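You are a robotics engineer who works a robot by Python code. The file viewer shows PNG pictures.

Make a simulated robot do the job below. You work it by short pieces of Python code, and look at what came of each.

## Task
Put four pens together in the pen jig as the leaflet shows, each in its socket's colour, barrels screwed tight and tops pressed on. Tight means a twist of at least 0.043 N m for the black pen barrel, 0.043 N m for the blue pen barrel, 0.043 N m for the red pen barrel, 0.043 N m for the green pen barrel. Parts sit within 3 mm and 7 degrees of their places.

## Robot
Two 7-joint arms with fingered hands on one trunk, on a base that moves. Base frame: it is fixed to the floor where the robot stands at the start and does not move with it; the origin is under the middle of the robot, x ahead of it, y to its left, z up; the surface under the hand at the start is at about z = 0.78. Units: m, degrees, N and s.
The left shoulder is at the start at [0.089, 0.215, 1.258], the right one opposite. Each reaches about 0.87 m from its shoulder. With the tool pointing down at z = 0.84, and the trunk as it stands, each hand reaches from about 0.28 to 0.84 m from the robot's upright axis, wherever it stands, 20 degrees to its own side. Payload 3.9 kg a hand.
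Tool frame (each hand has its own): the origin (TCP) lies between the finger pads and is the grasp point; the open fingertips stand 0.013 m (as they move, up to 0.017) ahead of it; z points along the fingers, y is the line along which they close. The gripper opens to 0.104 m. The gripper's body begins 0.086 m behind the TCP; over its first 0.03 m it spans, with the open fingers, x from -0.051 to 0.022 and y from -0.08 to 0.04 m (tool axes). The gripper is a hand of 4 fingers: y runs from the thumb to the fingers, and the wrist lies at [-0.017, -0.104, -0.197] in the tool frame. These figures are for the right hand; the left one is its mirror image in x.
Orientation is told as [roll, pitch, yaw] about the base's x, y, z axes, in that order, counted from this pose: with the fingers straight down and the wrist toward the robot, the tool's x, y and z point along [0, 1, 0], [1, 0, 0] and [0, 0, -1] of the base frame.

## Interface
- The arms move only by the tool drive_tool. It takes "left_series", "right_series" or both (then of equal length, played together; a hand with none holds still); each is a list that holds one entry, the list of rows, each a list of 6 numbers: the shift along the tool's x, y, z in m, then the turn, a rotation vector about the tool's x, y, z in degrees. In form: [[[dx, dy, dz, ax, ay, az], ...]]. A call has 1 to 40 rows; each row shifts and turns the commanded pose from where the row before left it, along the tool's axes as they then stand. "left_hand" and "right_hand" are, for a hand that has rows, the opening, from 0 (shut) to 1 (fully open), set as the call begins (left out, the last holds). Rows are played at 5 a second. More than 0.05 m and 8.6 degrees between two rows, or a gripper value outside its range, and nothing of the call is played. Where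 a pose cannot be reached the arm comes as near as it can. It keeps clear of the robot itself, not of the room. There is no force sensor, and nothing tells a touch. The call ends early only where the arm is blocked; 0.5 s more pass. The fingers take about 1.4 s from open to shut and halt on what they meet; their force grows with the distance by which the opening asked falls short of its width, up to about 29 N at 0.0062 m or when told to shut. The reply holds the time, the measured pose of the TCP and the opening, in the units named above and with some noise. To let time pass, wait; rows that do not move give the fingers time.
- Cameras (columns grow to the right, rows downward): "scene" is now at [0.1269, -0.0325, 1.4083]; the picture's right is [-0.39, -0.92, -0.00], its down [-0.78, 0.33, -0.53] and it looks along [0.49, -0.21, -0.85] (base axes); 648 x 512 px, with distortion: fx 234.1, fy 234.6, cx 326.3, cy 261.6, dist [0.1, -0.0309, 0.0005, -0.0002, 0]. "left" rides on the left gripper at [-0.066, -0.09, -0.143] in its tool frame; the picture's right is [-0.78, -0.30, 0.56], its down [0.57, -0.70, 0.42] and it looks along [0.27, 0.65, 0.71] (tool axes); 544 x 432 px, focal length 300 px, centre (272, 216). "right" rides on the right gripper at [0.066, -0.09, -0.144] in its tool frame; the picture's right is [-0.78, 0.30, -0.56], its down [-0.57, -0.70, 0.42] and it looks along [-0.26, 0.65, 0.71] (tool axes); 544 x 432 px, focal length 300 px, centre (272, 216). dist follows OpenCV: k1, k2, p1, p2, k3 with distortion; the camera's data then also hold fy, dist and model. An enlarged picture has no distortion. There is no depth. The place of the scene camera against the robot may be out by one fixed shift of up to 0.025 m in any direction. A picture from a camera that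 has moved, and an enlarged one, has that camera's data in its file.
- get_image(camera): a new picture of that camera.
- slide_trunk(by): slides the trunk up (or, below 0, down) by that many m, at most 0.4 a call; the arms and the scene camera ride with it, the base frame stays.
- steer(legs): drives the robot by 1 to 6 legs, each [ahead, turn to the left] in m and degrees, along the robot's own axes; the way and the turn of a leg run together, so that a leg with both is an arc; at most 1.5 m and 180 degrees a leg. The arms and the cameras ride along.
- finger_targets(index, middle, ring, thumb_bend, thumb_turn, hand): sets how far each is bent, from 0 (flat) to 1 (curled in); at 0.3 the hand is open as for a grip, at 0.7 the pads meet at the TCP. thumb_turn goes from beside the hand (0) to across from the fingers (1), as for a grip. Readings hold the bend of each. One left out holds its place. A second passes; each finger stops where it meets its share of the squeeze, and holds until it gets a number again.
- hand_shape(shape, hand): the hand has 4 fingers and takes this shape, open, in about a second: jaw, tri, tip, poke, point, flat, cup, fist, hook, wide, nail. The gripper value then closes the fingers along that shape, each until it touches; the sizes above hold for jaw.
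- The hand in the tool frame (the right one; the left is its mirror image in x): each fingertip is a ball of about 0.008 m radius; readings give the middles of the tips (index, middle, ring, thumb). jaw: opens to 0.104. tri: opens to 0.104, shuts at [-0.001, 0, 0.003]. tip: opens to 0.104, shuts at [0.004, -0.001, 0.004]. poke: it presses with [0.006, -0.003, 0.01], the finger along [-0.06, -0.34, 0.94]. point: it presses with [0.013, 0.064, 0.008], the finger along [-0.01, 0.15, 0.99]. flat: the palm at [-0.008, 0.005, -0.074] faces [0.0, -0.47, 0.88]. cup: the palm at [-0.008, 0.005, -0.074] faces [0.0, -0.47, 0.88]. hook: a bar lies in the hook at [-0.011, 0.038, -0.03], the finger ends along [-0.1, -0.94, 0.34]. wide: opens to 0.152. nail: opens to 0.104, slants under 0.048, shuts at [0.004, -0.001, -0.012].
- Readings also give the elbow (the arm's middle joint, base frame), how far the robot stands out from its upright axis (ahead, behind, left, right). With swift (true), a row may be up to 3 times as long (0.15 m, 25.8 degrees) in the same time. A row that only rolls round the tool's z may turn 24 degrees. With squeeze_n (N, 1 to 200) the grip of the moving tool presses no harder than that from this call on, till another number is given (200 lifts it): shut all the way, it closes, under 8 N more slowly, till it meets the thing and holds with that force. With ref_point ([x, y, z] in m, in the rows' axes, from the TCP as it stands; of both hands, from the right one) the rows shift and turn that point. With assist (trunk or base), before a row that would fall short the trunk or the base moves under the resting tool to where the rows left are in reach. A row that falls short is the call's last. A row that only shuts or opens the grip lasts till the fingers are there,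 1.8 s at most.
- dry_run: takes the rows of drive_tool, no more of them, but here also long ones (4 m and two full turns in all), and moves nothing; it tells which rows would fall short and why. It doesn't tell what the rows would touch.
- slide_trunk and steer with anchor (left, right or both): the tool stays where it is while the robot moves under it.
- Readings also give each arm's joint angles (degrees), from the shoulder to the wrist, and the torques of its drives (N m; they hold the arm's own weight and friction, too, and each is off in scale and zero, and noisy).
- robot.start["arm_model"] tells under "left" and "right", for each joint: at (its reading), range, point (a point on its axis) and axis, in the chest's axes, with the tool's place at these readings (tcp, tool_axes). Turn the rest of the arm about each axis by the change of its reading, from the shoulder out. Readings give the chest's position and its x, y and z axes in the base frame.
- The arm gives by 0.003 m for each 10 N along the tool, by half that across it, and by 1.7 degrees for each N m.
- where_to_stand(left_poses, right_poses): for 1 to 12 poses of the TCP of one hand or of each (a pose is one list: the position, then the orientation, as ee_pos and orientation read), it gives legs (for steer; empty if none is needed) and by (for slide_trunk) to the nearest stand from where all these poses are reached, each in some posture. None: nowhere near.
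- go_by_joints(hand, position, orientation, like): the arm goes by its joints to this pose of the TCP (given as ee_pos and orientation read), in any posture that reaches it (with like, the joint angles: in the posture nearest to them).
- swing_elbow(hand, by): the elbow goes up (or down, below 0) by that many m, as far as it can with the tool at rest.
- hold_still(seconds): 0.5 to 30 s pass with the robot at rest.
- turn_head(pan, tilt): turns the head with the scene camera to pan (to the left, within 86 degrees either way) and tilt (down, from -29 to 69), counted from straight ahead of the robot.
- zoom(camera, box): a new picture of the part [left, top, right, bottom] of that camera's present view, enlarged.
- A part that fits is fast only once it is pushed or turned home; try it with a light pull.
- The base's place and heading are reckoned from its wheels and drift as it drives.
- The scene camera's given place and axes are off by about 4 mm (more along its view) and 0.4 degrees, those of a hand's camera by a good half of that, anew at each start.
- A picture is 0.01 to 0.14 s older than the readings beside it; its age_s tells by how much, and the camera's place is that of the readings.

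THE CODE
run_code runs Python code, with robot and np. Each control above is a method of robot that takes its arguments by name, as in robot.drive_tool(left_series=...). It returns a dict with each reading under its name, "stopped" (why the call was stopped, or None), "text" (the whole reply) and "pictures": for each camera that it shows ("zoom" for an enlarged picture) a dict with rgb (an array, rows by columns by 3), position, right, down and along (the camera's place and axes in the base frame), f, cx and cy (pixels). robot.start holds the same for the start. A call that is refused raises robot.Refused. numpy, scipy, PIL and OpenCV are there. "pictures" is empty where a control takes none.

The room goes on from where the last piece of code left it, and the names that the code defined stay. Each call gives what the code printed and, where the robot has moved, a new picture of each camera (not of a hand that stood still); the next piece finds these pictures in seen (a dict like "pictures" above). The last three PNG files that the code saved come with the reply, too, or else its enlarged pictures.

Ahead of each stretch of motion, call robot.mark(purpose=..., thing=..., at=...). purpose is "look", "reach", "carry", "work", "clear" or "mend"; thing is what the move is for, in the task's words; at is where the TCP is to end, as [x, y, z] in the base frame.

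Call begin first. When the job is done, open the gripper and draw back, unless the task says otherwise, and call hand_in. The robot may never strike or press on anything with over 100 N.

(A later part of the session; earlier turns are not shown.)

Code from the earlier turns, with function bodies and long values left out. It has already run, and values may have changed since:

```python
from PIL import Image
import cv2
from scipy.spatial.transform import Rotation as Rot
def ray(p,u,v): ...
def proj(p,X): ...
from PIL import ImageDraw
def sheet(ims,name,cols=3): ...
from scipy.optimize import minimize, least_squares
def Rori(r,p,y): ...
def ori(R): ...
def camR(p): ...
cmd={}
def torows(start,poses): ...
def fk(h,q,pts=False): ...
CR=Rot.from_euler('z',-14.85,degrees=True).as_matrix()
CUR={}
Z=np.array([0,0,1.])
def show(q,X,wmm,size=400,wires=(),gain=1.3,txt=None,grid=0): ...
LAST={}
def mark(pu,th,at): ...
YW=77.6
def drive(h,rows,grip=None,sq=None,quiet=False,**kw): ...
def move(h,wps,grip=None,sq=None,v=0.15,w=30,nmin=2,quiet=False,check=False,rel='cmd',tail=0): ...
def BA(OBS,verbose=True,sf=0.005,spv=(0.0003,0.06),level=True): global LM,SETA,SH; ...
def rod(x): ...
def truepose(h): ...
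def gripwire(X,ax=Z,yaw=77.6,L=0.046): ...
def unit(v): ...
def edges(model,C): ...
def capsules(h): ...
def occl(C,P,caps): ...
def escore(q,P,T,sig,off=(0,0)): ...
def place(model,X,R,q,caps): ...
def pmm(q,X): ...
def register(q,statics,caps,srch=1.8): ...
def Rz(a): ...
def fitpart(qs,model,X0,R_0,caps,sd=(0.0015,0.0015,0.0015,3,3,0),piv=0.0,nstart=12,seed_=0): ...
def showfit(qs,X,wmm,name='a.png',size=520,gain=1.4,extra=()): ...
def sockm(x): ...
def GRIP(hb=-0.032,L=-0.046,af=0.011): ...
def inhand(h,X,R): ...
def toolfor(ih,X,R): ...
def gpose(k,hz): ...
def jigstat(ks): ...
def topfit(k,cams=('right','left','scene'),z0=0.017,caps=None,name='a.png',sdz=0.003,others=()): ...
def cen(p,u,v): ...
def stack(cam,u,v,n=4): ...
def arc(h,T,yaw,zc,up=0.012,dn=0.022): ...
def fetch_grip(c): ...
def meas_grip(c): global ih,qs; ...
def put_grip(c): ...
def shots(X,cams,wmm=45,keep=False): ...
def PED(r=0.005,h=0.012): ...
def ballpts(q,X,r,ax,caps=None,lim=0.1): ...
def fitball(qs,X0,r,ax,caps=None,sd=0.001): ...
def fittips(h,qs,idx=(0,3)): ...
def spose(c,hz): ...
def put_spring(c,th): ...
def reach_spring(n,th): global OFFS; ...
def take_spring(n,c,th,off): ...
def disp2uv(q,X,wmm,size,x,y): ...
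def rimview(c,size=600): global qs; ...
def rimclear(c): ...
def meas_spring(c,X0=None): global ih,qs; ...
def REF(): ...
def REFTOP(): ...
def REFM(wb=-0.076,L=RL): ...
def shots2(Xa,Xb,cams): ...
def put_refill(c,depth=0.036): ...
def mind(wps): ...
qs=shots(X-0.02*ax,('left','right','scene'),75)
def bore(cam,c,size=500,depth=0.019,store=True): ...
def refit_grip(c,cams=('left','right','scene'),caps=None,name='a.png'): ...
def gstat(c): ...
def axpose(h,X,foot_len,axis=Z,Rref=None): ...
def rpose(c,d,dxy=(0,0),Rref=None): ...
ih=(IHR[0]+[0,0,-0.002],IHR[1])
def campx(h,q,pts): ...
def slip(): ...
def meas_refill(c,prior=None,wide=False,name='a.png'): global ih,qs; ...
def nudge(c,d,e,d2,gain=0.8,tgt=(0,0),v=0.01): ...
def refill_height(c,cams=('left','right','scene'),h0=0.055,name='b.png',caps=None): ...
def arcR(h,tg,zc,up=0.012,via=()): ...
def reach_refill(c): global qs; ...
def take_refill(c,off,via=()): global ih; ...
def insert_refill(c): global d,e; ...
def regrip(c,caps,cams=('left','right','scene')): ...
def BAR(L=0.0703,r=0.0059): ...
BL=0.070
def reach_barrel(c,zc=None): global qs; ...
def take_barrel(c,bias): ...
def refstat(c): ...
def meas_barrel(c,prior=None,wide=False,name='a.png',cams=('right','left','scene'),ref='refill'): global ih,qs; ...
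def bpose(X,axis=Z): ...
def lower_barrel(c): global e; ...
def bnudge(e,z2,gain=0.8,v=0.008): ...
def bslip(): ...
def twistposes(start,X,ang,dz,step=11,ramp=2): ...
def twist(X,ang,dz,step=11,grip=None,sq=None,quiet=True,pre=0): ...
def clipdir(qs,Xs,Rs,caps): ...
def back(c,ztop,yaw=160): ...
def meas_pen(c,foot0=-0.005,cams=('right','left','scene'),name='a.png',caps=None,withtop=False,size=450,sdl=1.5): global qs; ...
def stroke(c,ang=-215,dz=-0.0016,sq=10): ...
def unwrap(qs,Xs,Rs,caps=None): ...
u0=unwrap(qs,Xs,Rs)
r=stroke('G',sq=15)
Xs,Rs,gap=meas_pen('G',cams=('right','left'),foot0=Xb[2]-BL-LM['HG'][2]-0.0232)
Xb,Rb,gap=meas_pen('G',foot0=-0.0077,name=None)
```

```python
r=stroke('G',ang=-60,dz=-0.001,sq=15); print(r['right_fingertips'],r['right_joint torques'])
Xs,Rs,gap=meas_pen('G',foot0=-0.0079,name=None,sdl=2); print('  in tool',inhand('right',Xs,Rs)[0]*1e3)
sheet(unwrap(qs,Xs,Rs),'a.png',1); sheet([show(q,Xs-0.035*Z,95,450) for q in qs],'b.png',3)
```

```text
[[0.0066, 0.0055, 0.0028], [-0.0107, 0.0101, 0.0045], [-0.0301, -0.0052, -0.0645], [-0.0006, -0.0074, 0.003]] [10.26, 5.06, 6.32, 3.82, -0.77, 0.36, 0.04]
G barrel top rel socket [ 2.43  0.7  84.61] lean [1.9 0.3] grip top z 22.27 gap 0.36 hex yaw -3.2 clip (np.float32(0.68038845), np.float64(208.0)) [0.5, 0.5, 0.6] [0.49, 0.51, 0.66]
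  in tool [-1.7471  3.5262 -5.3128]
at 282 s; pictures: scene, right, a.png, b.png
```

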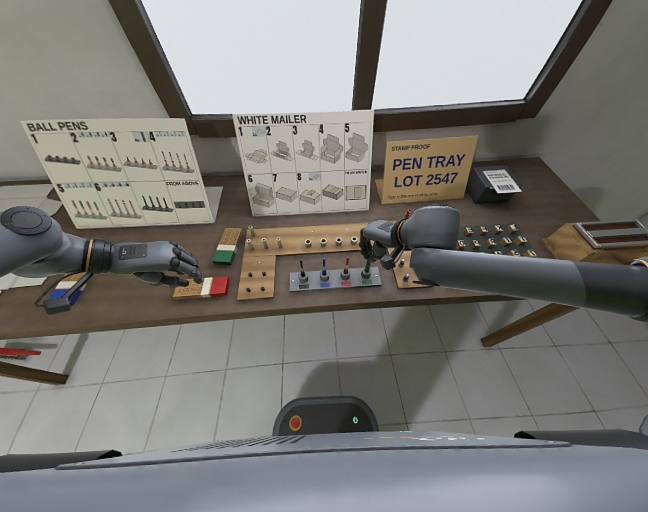

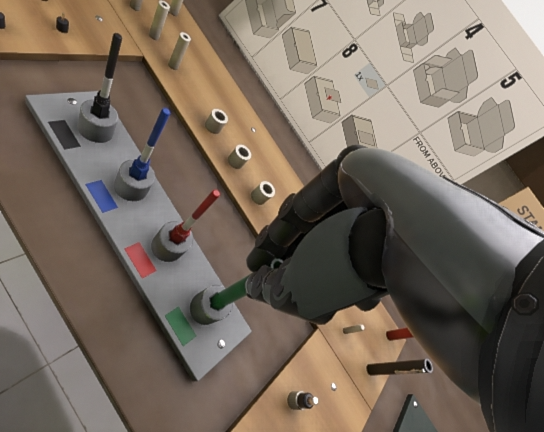

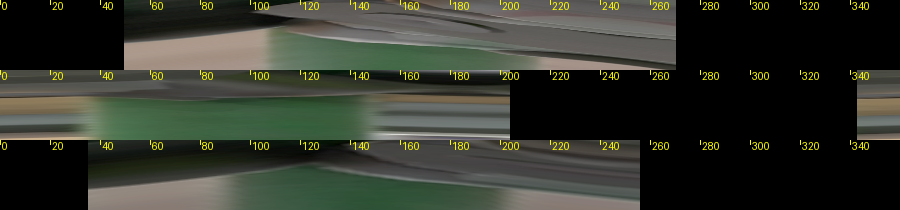

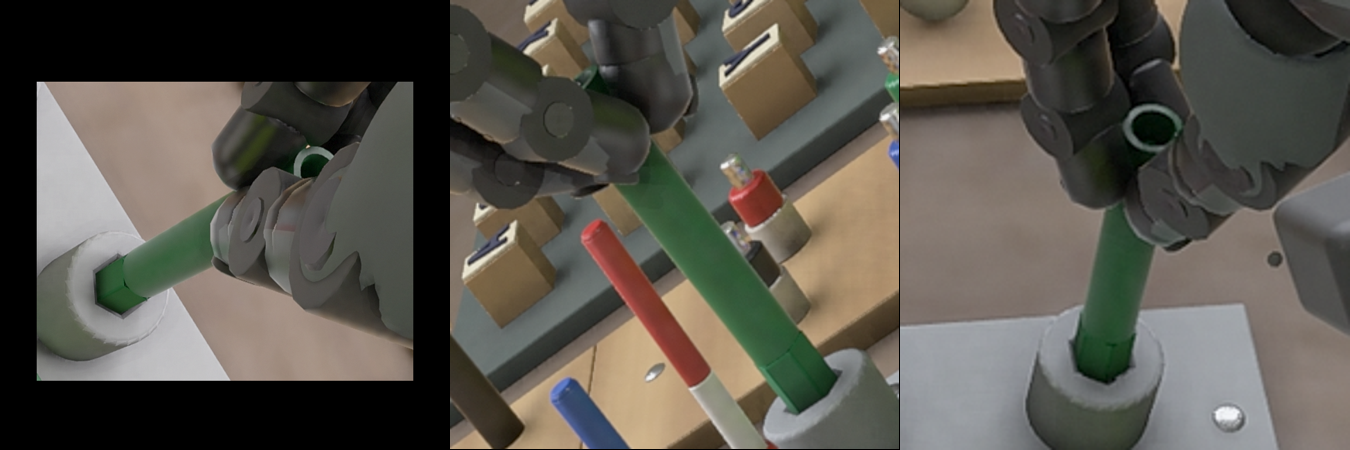

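```python
drive('right',[[0.]*6],grip=0.26,quiet=True)
Xb,Rb,gap=meas_pen('G',foot0=-0.0079,name=None,sdl=2)
sheet(unwrap(qs,Xb,Rb),'a.png',1); sheet([show(q,Xb-0.025*Z,70,450) for q in qs],'b.png',3)
```

```text
G barrel top rel socket [ 1.41 -0.85 84.5 ] lean [ 1.  -0.6] grip top z 22.81 gap -0.29 hex yaw -5.0 clip (np.float32(11.766036), np.float64(208.0)) [0.58, 0.54, 0.63] [0.51, 0.51, 0.65]
at 284 s; pictures: scene, right, a.png, b.png
```

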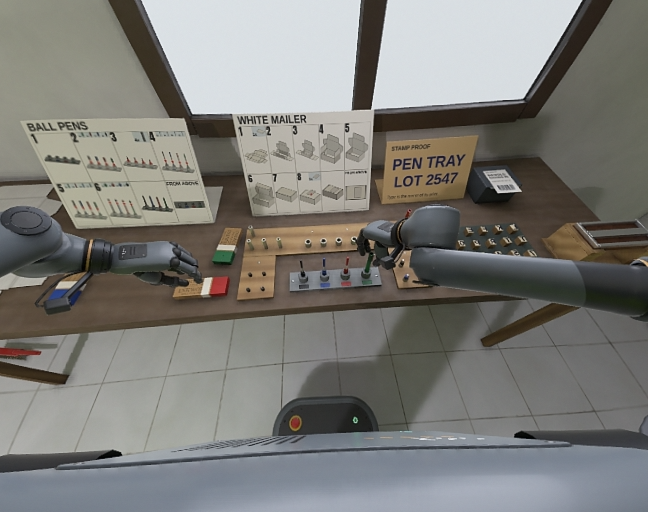

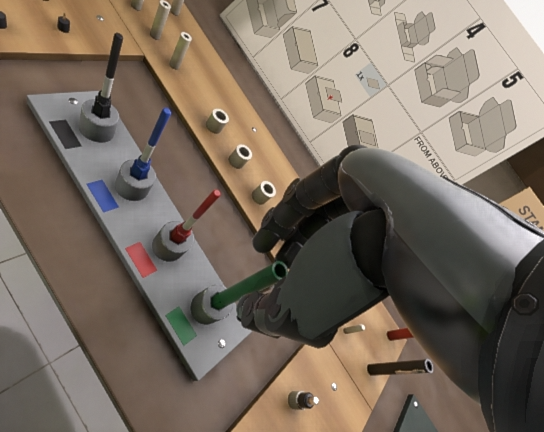

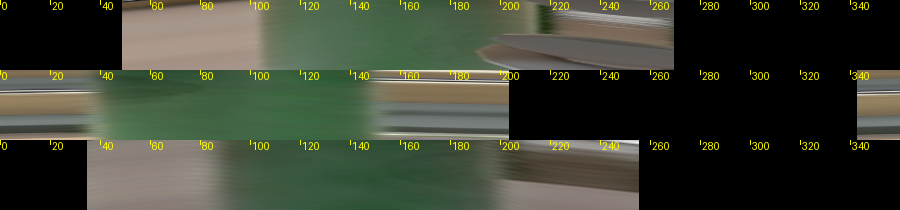

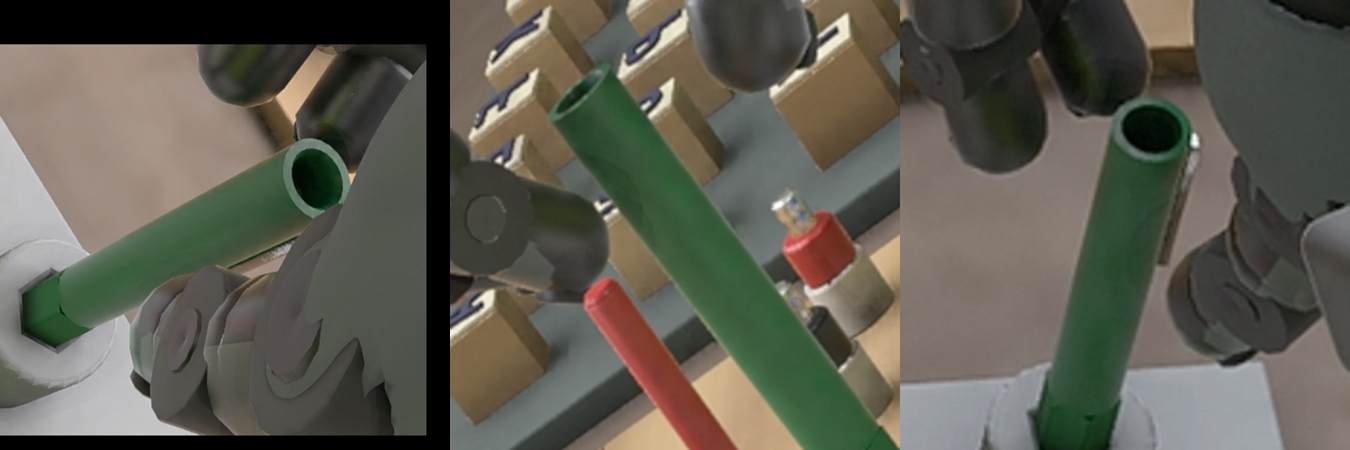

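```python
back('G',Xb[2],yaw=135)
r=stroke('G',ang=-95,dz=-0.001,sq=15); print(r['right_fingertips'],r['right_joint torques'])
Xs,Rs,gap=meas_pen('G',foot0=-0.0079,name=None,sdl=2); print('  in tool',inhand('right',Xs,Rs)[0]*1e3)
sheet(unwrap(qs,Xs,Rs),'a.png',1); sheet([show(q,Xs-0.04*Z,100,450) for q in qs],'b.png',3)
```

```text
[[0.0066, 0.0054, 0.003], [-0.011, 0.0101, 0.0054], [-0.0297, -0.0056, -0.0634], [-0.0041, -0.0078, 0.0027]] [11.77, 4.5, 7.86, 3.2, -0.78, 1.0, 0.21]
G barrel top rel socket [ 1.2   1.93 84.45] lean [1.  1.4] grip top z 22.45 gap 0.02 hex yaw -6.5 clip (np.float32(17.460455), np.float64(188.0)) [0.51, 0.5, 0.58] [0.48, 0.51, 0.66]
  in tool [-1.0953  3.1557 -5.4553]
at 291 s; pictures: scene, right, a.png, b.png
```

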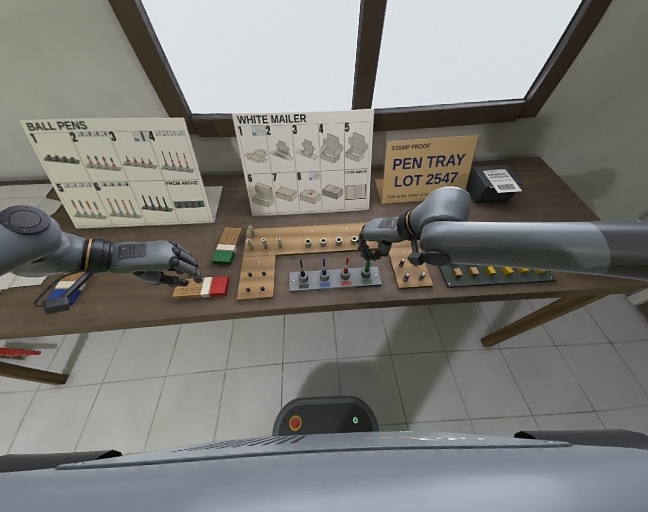

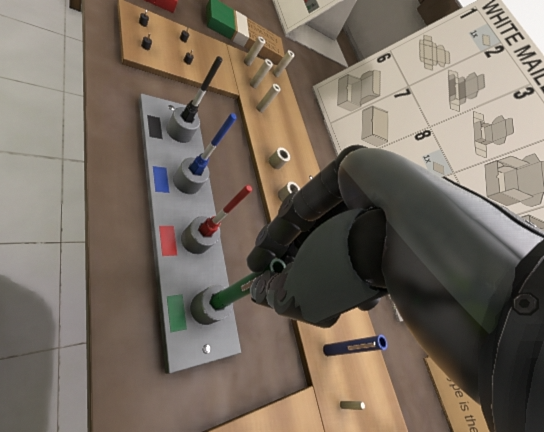

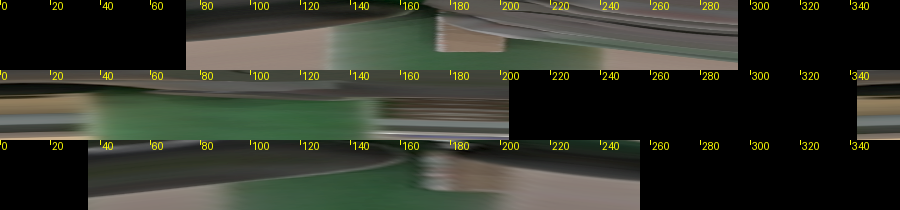

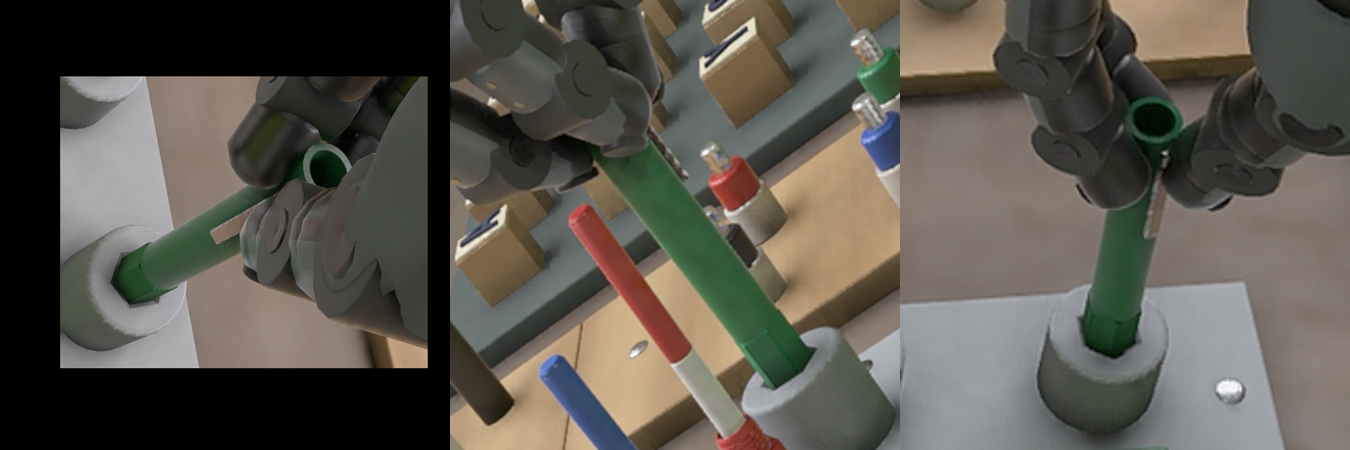

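```python
def wrench(rA,rB,h='right'):
    """load on the hand from the change in joint torques; returns force, and moment about the TCP"""
    q=np.array(rA[h+'_joint angles']); p,R,Ps,Ax=fk(h,q,True); J=np.hstack([np.cross(Ax,p-Ps),Ax]); dt=np.array(rA[h+'_joint torques'])-np.array(rB[h+'_joint torques'])
    sg=np.array([.2,.2,.15,.12,.03,.03,.02]); pr=np.diag(1/np.array([10,10,10,0.15,0.15,1]))
    M=np.vstack([J/sg[:,None],pr]); w=np.linalg.lstsq(M,np.r_[dt/sg,np.zeros(6)],rcond=None)[0]; sd=np.sqrt(np.diag(np.linalg.inv(M.T@M)))
    print('dtorque',dt.round(2),'F',(CR@w[:3]).round(1),'M',(CR@w[3:]).round(3),'sd Mz %.3f'%sd[5]); return w
P,R=cmd['right']; rA=twist(np.r_[LM['HG'][:2],P[2]],-22,-0.0002,step=6); print(rA['right_fingertips'],rA['right_joint torques'])
Xs,Rs,gap=meas_pen('G',foot0=-0.0079,name=None,sdl=2); u1=unwrap(qs,Xs,Rs); i1=[show(q,Xs-0.04*Z,100,330) for q in qs]
mark('clear','green pen barrel',P+0.04*Z)
rB=drive('right',[[0.]*6],grip=0.26,quiet=True); wrench(rA,rB)
Xb,Rb,gap=meas_pen('G',foot0=-0.0079,name=None,sdl=2)
sheet(u1[::2]+unwrap(qs,Xb,Rb)[::2],'a.png',1); sheet(i1+[show(q,Xb-0.04*Z,100,330) for q in qs],'b.png',6)
```

```text
[[0.0073, 0.0051, 0.002], [-0.011, 0.0101, 0.0054], [-0.0297, -0.0056, -0.0634], [-0.0059, -0.008, 0.0017]] [11.11, 6.15, 7.51, 3.19, -1.3, 0.62, 0.16]
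G barrel top rel socket [ 1.48  1.03 83.34] lean [1.2 0.8] grip top z 21.77 gap -0.41 hex yaw -4.8 clip (np.float32(8.779267), np.float64(180.0)) [0.54, 0.48, 0.57] [0.5, 0.51, 0.65]
dtorque [ 0.28  0.66  0.51 -0.5  -0.18  0.13  0.08] F [ 0.9 -1.   0.1] M [ 0.238 -0.185 -0.014] sd Mz 0.049
G barrel top rel socket [-0.33  0.84 84.25] lean [0.1 0.5] grip top z 22.48 gap -0.22 hex yaw -5.0 clip (np.float32(29.161966), np.float64(184.0)) [0.64, 0.51, 0.65] [0.5, 0.51, 0.66]
at 294 s; pictures: scene, right, a.png, b.png
```

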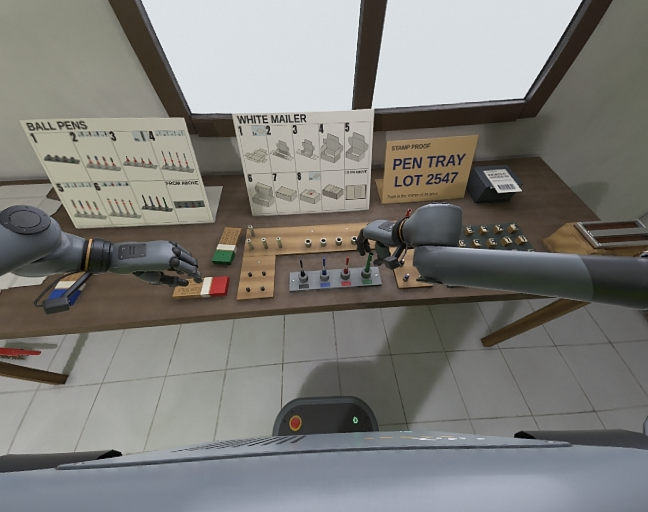

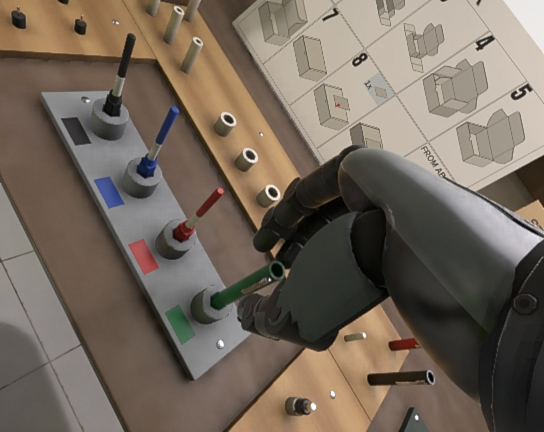

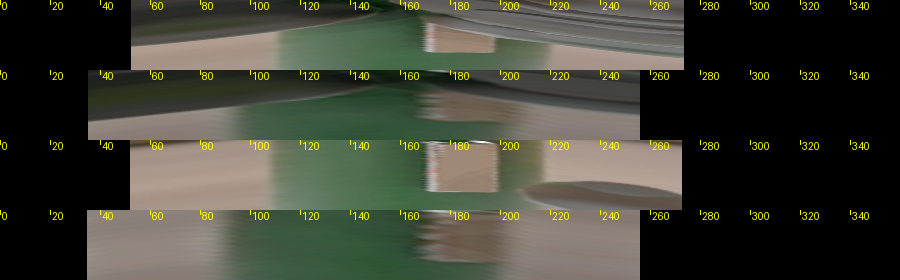

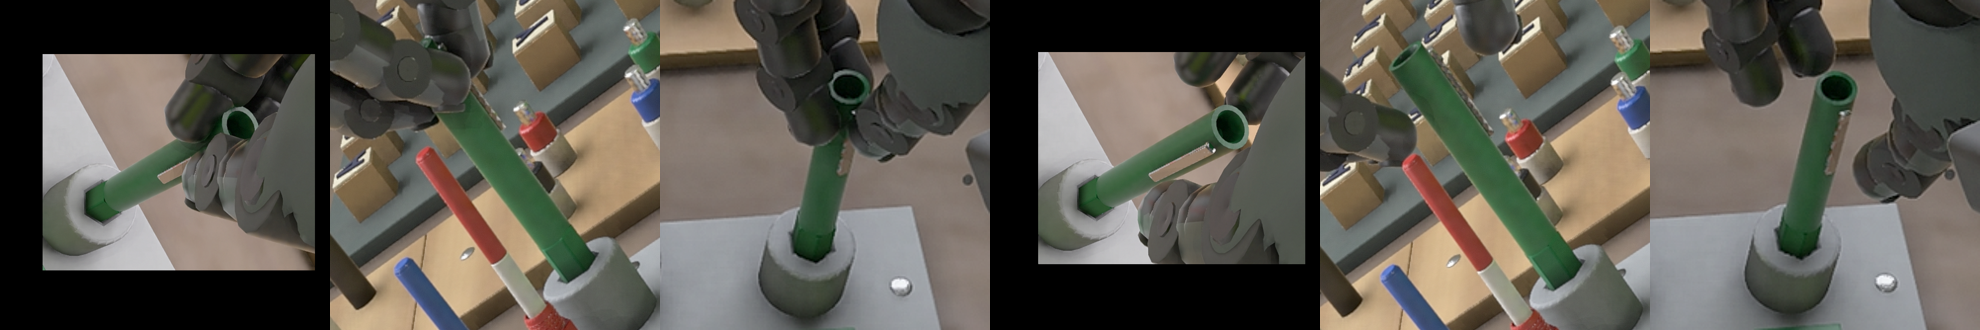

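```python
def springback(rA,rB,h='right'):
    pa,pb=rA['pictures'][h],rB['pictures'][h]; ga,gb=[cv2.cvtColor(p['rgb'],cv2.COLOR_RGB2GRAY) for p in (pa,pb)]
    mask=np.full(ga.shape,255,np.uint8); cv2.fillPoly(mask,[np.array([[190,270],[240,200],[330,130],[544,170],[544,432],[400,432],[190,345]])],0)
    f0=cv2.goodFeaturesToTrack(ga,400,0.005,6,mask=mask); f1,st,er=cv2.calcOpticalFlowPyrLK(ga,gb,f0,None,winSize=(13,13),maxLevel=2); f0,f1=f0[st[:,0]==1,0],f1[st[:,0]==1,0]
    def hit(u,v):
        o,d=ray(pa,u,v); X=o+d*(0.79-o[2])/d[2] if d[2]<-0.05 else o+d*0.6
        a=X[0]*0.977-X[1]*0.215
        if a<0.345: X=o+d*(-o[2])/min(d[2],-0.05)
        elif a>0.69: X=o+d*max(0.2,(0.72-(o[0]*0.977-o[1]*0.215))/max(0.1,d[0]*0.977-d[1]*0.215))
        return X
    X=np.array([hit(*p) for p in f0]); T=cmd[h][0]; Rc=camR(pa)
    def res(x):
        Q=rod(x[3:]); R=Q@Rc; q=dict(position=T+x[:3]+Q@(pa['position']-T),right=R[:,0],down=R[:,1],along=R[:,2],f=pa['f'],cx=pa['cx'],cy=pa['cy'])
        return (proj(q,X)-f1).ravel()
    o=least_squares(res,np.zeros(6),loss='cauchy',f_scale=0.06,x_scale=1e-3); s_=1.48*np.median(np.abs(o.fun)); sd=s_*np.sqrt(np.diag(np.linalg.inv(o.jac.T@o.jac)))
    print('spring-back: shift mm',(o.x[:3]*1e3).round(2),'turn deg',np.degrees(o.x[3:]).round(3),'sd',np.degrees(sd[3:]).round(3),'n',len(X),'res px %.3f'%s_,'-> twist %.3f N m'%(-np.degrees(o.x[5])/1.7))
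    return o.x
_=springback(rA,rB)
```

```text
Traceback (most recent call last):
  File "code103", line 19, in <module>
    _=springback(rA,rB)
  File "code103", line 3, in springback
    pa,pb=rA['pictures'][h],rB['pictures'][h]; ga,gb=[cv2.cvtColor(p['rgb'],cv2.COLOR_RGB2GRAY) for p in (pa,pb)]
          ~~~~~~~~~~~~~~^^^
KeyError: 'right'
at 294 s; pictures: none, as the robot has not moved
```

```python
import os,glob
fs=sorted(glob.glob('*_right.png'),key=os.path.getmtime); print(len(fs),fs[-6:])
im=Image.open(fs[-1]); print(im.size,{k:str(v)[:300] for k,v in im.info.items()})
```

```text
0 []
Traceback (most recent call last):
  File "code104", line 4, in <module>
    im=Image.open(fs[-1]); print(im.size,{k:str(v)[:300] for k,v in im.info.items()})
                  ~~^^^^
IndexError: list index out of range
at 294 s; pictures: none, as the robot has not moved
```

```python
PEN={'G':(Xb,Rb)}
bias=reach_barrel('R',zc=0.925)
assert np.abs(bias).max()<0.0035
take_barrel('R',bias)
e=meas_barrel('R',(np.array([-0.0019,0.0022,-0.0043]),rod(np.radians([2.5,0,0]))@Rori(0,0,YW).T),True)
```

```text
[(array([-1. ,  0.7]), np.float64(0.67)), (array([-0.,  1.]), np.float64(0.6)), (array([ 0.5, -0.4]), np.float64(0.77))]
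 tip 0 seen in tool [10.1 22.5  6.6] read [ 8.9 20.5  4.8] 41.3
 tip 1 seen in tool [-9.9 21.6  5.6] read [-10.8  20.3   3.6] 24.8
 tip 3 seen in tool [  1.6 -20.5   3.5] read [  0.1 -20.5   2.9] 36.3
hand offset seen, tool mm [1.23 1.09 1.45]
right P [ 0.5104 -0.4428  0.8522] ori [ 0.07  0.2  47.86] w 0.0034 t 300.1 stop None
  tips [[0.0066, 0.0074, 0.004], [-0.0105, 0.0087, 0.0036], [-0.0307, -0.0068, -0.0549], [-0.0004, -0.0106, 0.0023]] bend [0.7, 0.7, 0.96, 0.68, 1.0] q [58.6, 49.5, -62.4, 53.0, 113.7, -56.1, -63.4]
  meas-cmd mm [-0.534   1.4288 -1.4117] [-0.1   0.19  0.26]
foot rel refill [-3.23 -2.7   5.2 ] lean [2.24 1.83] inhand [-1.4  0.2 -4.6] [-1.79  2.26] [0.48, 0.59, 0.61] [([0.9, 0.2], 0.6), ([-1.1, 1.7], 0.65), ([0.0, -0.4], 0.6)]
at 305 s; pictures: scene, right, b.png, a.png
```

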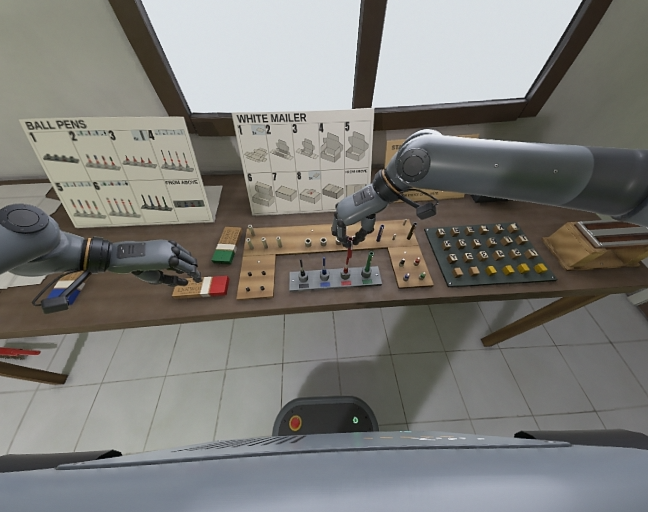

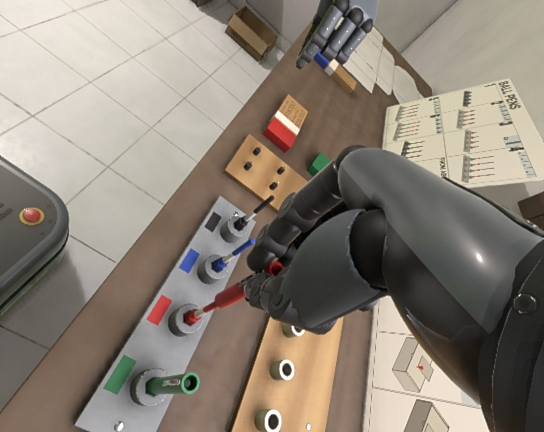

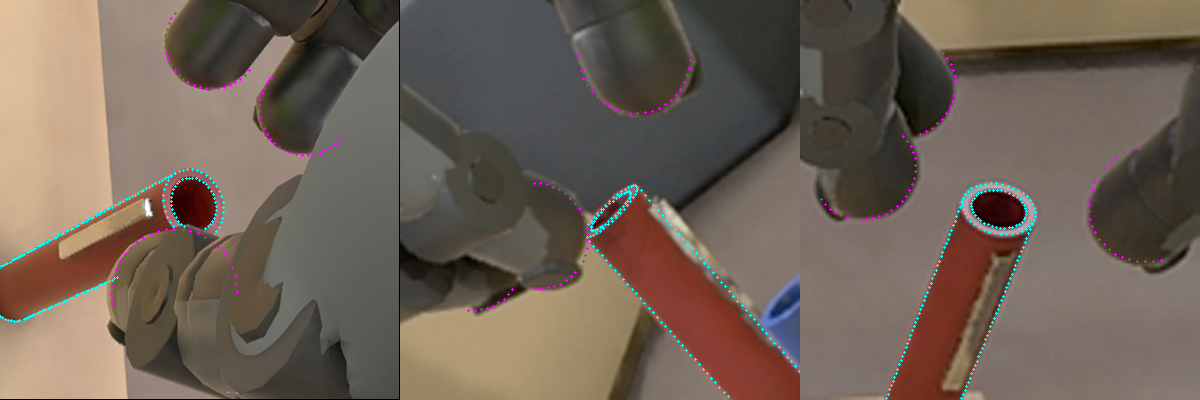

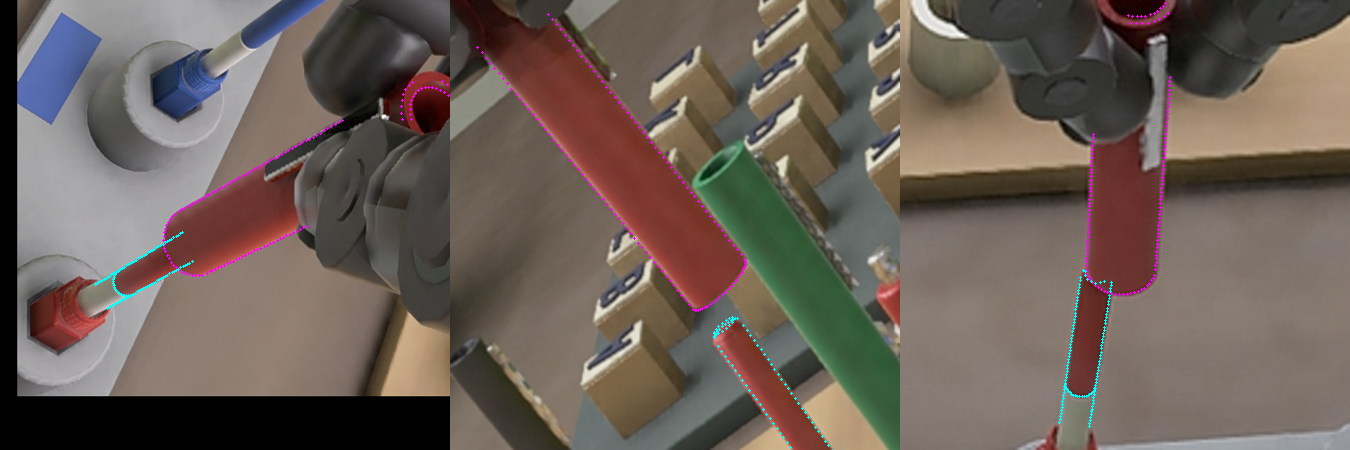

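```python
import inspect
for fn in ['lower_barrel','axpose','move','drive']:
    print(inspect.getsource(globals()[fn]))
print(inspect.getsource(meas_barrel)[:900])
print({k:v for k,v in LM.items()})
sheet([Image.fromarray(CUR[c]['rgb']) for c in ('scene','right','left')],'a.png',3)
```

```text
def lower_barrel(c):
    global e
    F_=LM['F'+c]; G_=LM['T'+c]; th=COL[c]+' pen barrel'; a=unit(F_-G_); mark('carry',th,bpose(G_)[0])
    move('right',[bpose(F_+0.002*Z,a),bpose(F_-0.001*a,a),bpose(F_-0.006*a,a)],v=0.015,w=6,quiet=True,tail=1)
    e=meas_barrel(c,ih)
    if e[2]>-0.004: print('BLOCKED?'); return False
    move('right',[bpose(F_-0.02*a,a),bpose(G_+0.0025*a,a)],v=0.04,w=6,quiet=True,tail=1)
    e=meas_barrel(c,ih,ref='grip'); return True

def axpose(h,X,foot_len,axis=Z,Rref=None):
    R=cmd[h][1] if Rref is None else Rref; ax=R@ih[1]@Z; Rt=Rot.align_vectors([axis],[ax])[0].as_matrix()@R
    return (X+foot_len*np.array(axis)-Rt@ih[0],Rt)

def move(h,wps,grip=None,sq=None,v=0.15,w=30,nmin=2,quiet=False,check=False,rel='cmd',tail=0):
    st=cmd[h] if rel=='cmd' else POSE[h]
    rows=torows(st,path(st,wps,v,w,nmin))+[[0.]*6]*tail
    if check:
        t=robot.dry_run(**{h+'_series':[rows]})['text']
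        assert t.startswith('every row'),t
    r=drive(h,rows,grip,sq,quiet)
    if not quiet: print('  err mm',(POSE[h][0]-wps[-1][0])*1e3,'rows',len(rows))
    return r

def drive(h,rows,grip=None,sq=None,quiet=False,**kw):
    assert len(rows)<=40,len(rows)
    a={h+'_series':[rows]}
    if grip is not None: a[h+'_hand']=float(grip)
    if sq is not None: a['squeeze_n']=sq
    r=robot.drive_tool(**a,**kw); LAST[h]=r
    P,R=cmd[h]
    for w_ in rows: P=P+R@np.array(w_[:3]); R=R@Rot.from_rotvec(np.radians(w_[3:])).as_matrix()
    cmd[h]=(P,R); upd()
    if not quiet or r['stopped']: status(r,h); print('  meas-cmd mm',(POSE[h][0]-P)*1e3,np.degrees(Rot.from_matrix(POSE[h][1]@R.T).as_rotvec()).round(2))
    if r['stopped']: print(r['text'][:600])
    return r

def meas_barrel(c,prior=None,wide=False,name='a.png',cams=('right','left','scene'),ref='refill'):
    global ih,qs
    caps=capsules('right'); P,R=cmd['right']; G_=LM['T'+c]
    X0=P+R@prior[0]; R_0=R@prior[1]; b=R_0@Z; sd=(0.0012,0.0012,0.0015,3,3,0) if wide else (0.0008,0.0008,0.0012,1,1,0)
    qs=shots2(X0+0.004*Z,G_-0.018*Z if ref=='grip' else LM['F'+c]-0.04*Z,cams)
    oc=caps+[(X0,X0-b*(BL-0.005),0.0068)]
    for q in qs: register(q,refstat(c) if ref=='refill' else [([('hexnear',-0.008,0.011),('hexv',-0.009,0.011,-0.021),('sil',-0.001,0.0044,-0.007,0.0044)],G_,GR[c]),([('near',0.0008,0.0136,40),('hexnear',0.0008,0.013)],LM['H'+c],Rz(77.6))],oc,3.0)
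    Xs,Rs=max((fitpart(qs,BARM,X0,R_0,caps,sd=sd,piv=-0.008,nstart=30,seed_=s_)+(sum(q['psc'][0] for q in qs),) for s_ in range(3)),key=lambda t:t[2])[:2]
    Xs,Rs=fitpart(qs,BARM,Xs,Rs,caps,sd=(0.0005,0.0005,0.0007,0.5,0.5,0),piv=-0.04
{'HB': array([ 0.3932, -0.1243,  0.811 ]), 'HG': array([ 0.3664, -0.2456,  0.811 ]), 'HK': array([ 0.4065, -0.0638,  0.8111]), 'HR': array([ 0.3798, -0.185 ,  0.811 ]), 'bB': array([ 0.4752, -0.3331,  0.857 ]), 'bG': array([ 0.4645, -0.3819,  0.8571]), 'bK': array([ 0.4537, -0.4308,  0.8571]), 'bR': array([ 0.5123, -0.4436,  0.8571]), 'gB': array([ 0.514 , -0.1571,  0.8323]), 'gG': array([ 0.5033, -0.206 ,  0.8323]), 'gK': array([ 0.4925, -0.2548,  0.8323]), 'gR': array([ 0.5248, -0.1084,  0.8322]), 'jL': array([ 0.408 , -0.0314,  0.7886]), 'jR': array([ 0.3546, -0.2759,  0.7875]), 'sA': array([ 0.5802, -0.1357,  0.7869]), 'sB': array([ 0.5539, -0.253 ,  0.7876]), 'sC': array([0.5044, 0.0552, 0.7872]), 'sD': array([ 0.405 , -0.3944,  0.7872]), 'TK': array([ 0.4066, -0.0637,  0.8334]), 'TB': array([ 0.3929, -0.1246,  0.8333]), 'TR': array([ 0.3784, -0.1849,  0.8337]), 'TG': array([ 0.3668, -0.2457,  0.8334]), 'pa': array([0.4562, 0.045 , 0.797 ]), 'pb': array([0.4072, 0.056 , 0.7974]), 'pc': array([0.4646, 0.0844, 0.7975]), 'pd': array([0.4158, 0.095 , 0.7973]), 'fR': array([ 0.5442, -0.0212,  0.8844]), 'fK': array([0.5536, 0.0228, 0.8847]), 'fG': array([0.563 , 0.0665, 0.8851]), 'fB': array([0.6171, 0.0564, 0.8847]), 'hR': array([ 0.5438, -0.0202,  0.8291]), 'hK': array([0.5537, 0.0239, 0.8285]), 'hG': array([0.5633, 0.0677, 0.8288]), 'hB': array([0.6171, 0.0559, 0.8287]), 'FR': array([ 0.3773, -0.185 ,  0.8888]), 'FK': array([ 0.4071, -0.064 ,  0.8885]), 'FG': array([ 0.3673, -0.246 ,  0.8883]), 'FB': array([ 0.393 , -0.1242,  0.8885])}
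at 305 s; pictures: a.png
```

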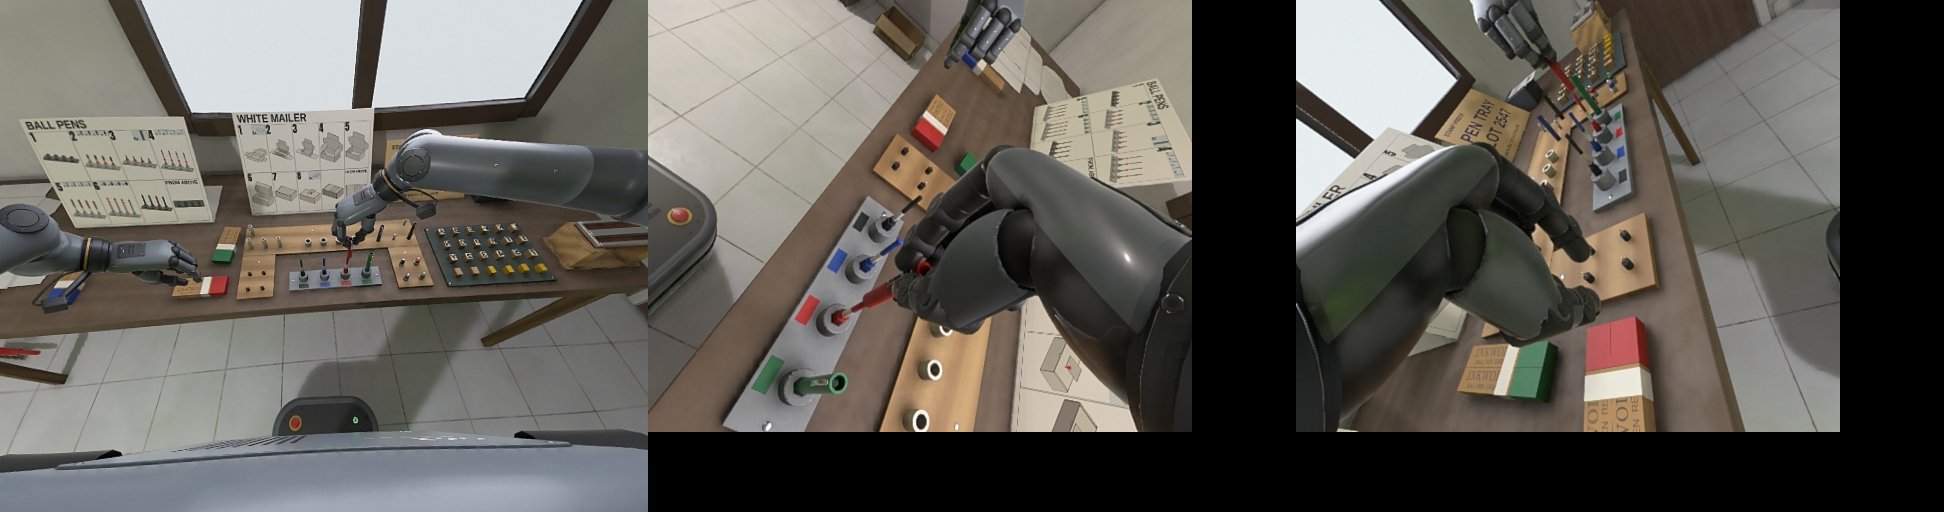

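```python
print(lower_barrel('R'))
```

```text
foot rel refill [-0.58 -0.67 -5.81] lean [-1.4   1.74] inhand [-0.1  1.5 -4.8] [-1.17  3.98] [0.54, 0.57, 0.63] [([0.5, 1.2], 0.62), ([-0.9, 1.6], 0.71), ([-0.2, -0.3], 0.59)]
foot rel grip [0.25 2.25 2.17] lean [-1.43 -1.94] inhand [-0.1  1.5 -4.4] [-1.31  2.1 ] [0.52, 0.61, 0.59] [([0.6, -0.3], 0.46), ([-1.3, 1.1], 0.5), ([-0.1, 0.1], 0.56)]
True
at 310 s; pictures: scene, right, a.png
```

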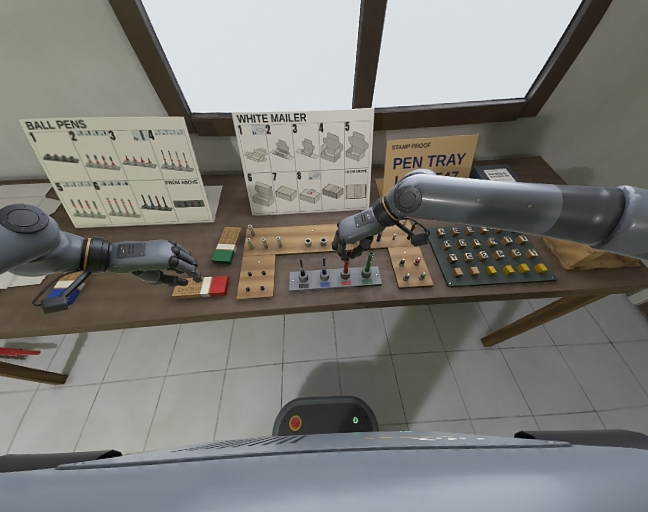

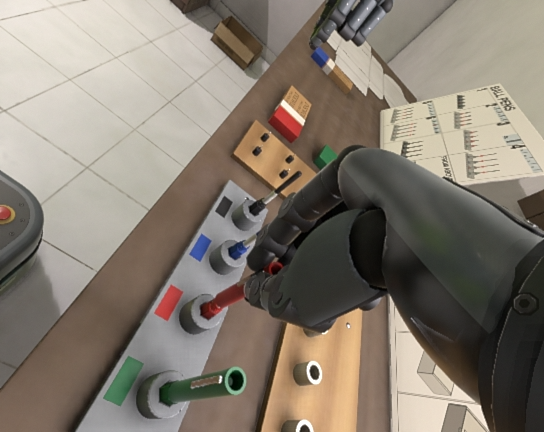

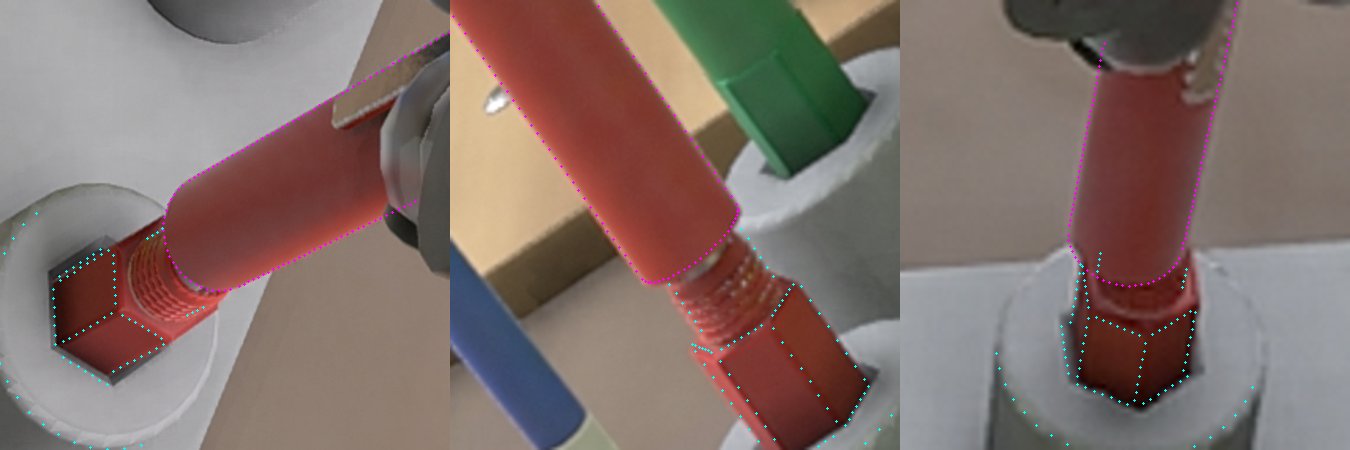

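```python
P,R=cmd['right']; Xs=P+R@ih[0]; foot=Xs-R@ih[1]@Z*BL
Q=rod(np.radians([-1.2,0,0]))  # take out most of the lean toward -y
print(np.degrees((Q@R@ih[1]@Z)[:2]))
tgt=foot-0.85*e*[1,1,0]+Z*(0.0008-e[2])
Pn=tgt+Q@(P-foot)
move('right',[(Pn+0.0007*Z,Q@R),(Pn,Q@R)],v=0.008,w=4,quiet=True,tail=1,nmin=3)
e=meas_barrel('R',ih,ref='grip')
```

```text
[-1.4327 -0.7428]
foot rel grip [0.55 0.52 2.49] lean [-1.54 -0.84] inhand [-0.5  1.7 -6. ] [-1.22  1.98] [0.52, 0.55, 0.63] [([0.6, 1.4], 0.44), ([-1.4, 1.2], 0.5), ([-0.4, -0.2], 0.58)]
at 311 s; pictures: scene, a.png
```

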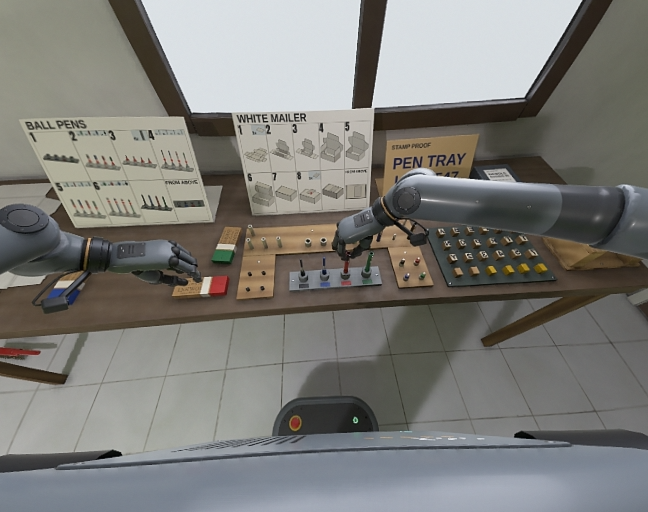

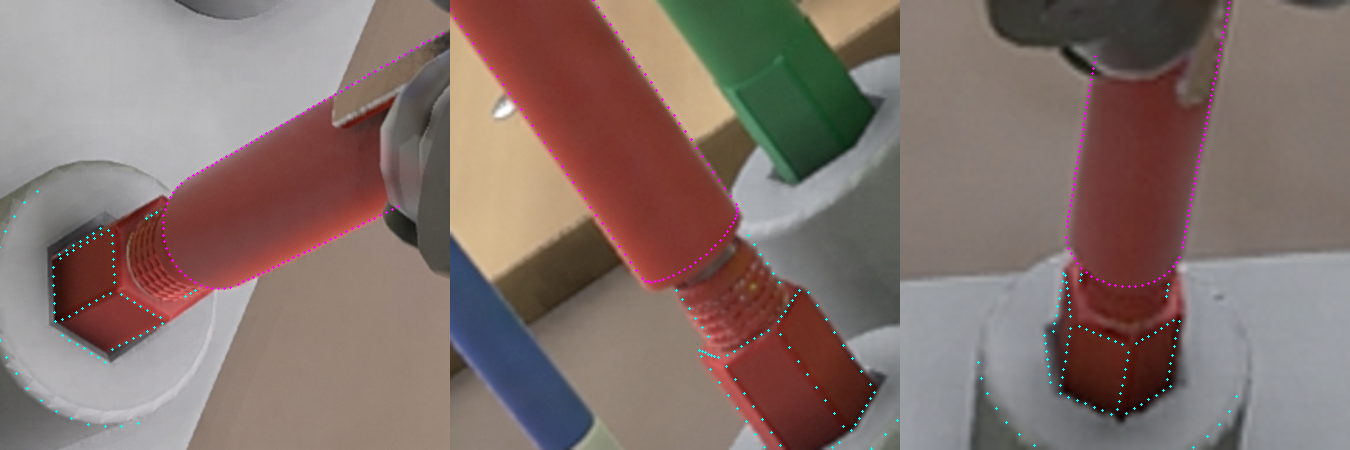

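```python
bnudge(e,-0.0030,gain=0.6)
e=meas_barrel('R',ih,ref='grip')
print(LAST['right']['right_fingertips'])
```

```text
foot rel grip [ 0.03 -0.19 -4.79] lean [-1.41 -0.12] inhand [-0.3  2.1 -4.3] [-1.19  2.72] [0.51, 0.6, 0.61] [([-0.6, 0.3], 0.48), ([-1.0, 1.0], 0.51), ([-0.3, 0.3], 0.57)]
[[0.0066, 0.0074, 0.004], [-0.0105, 0.0087, 0.0036], [-0.0297, -0.0038, -0.0636], [-0.0002, -0.0098, 0.0025]]
at 312 s; pictures: scene, right, a.png
```

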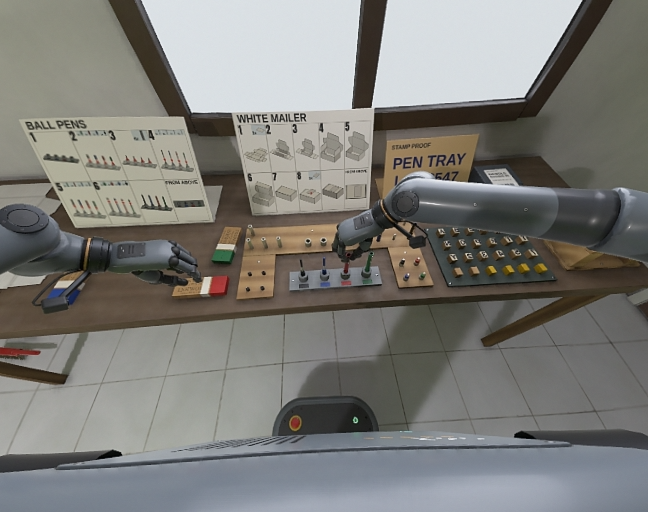

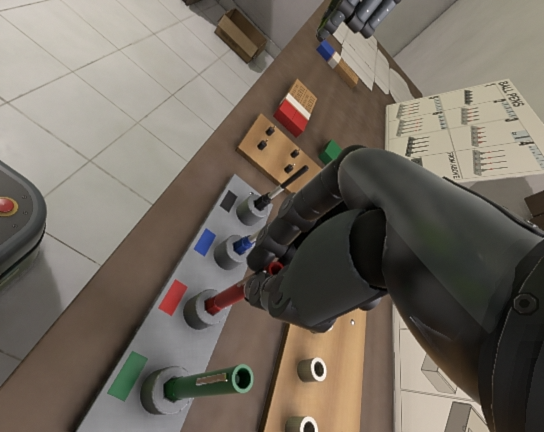

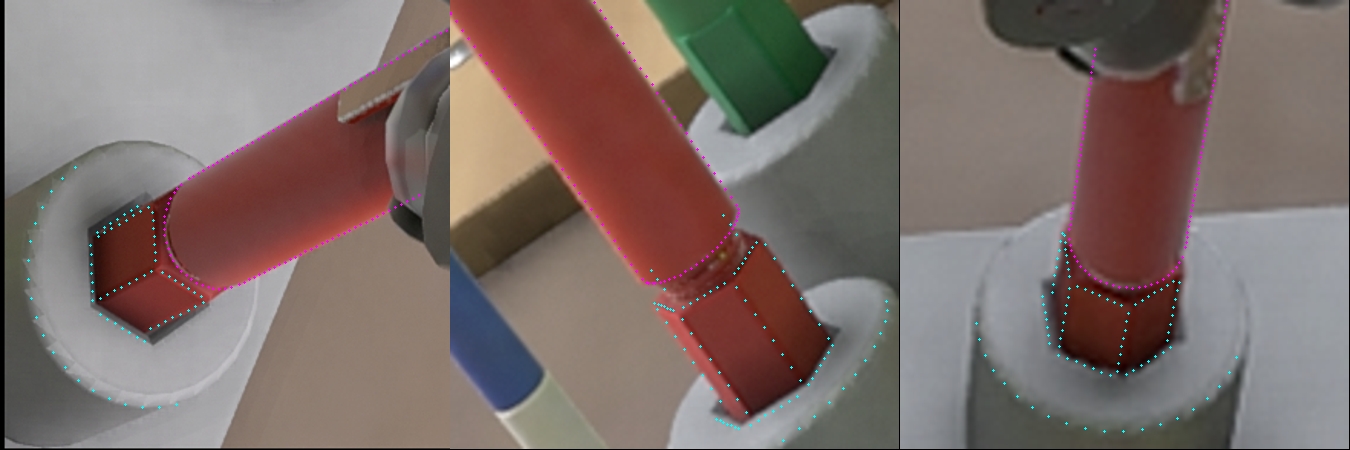

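```python
Xs,Rs,gap=meas_pen('R',foot0=-0.0045,name=None)
P,R=cmd['right']
mark('work','red pen barrel',P)
Xax=P+R@np.array([-0.0012,0.0021,0.003])
ps=twistposes(cmd['right'],Xax,-133,-0.0006,11)
sh=(LM['HR']-Xs)*[1,1,0]*0.6+Z*(-0.0012)
print(sh)
ps=[(p+Z*sh[2]*min(1,(i+1)/2)+sh*[1,1,0]*(i+1)/len(ps),r_) for i,(p,r_) in enumerate(ps)]
rows=torows(cmd['right'],ps)
t=robot.dry_run(right_series=[rows])['text']; assert t.startswith('every row'),t
drive('right',rows,None,None,True,swift=True)
print(LAST['right']['right_fingertips'],ori(cmd['right'][1]))
Xs,Rs,gap=meas_pen('R',foot0=-0.005,cams=('right','left'))
ims=unwrap(qs,Xs,Rs); sheet(ims,'b.png',1)
```

```text
R barrel top rel socket [-2.82 -0.45 87.48] lean [-1.6 -0.3] grip top z 22.15 gap 3.37 hex yaw 0.0 clip (np.float32(9.176854), np.float64(188.0)) [0.53, 0.59, 0.59] [0.4, 0.58, 0.64]
[ 0.0017  0.0003 -0.0012]
[[0.0071, 0.0074, 0.003], [-0.0105, 0.0087, 0.0036], [-0.0297, -0.0038, -0.0636], [-0.0002, -0.0098, 0.0025]] [ -2.5492  -3.1362 -55.2836]
R barrel top rel socket [-3.63  0.33 87.59] lean [-2.2 -0.2] grip top z 22.66 gap 2.98 hex yaw -2.2 clip (np.float32(13.80995), np.float64(48.0)) [0.57, 0.6] [0.37, 0.57]
at 316 s; pictures: scene, right, a.png, b.png
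```

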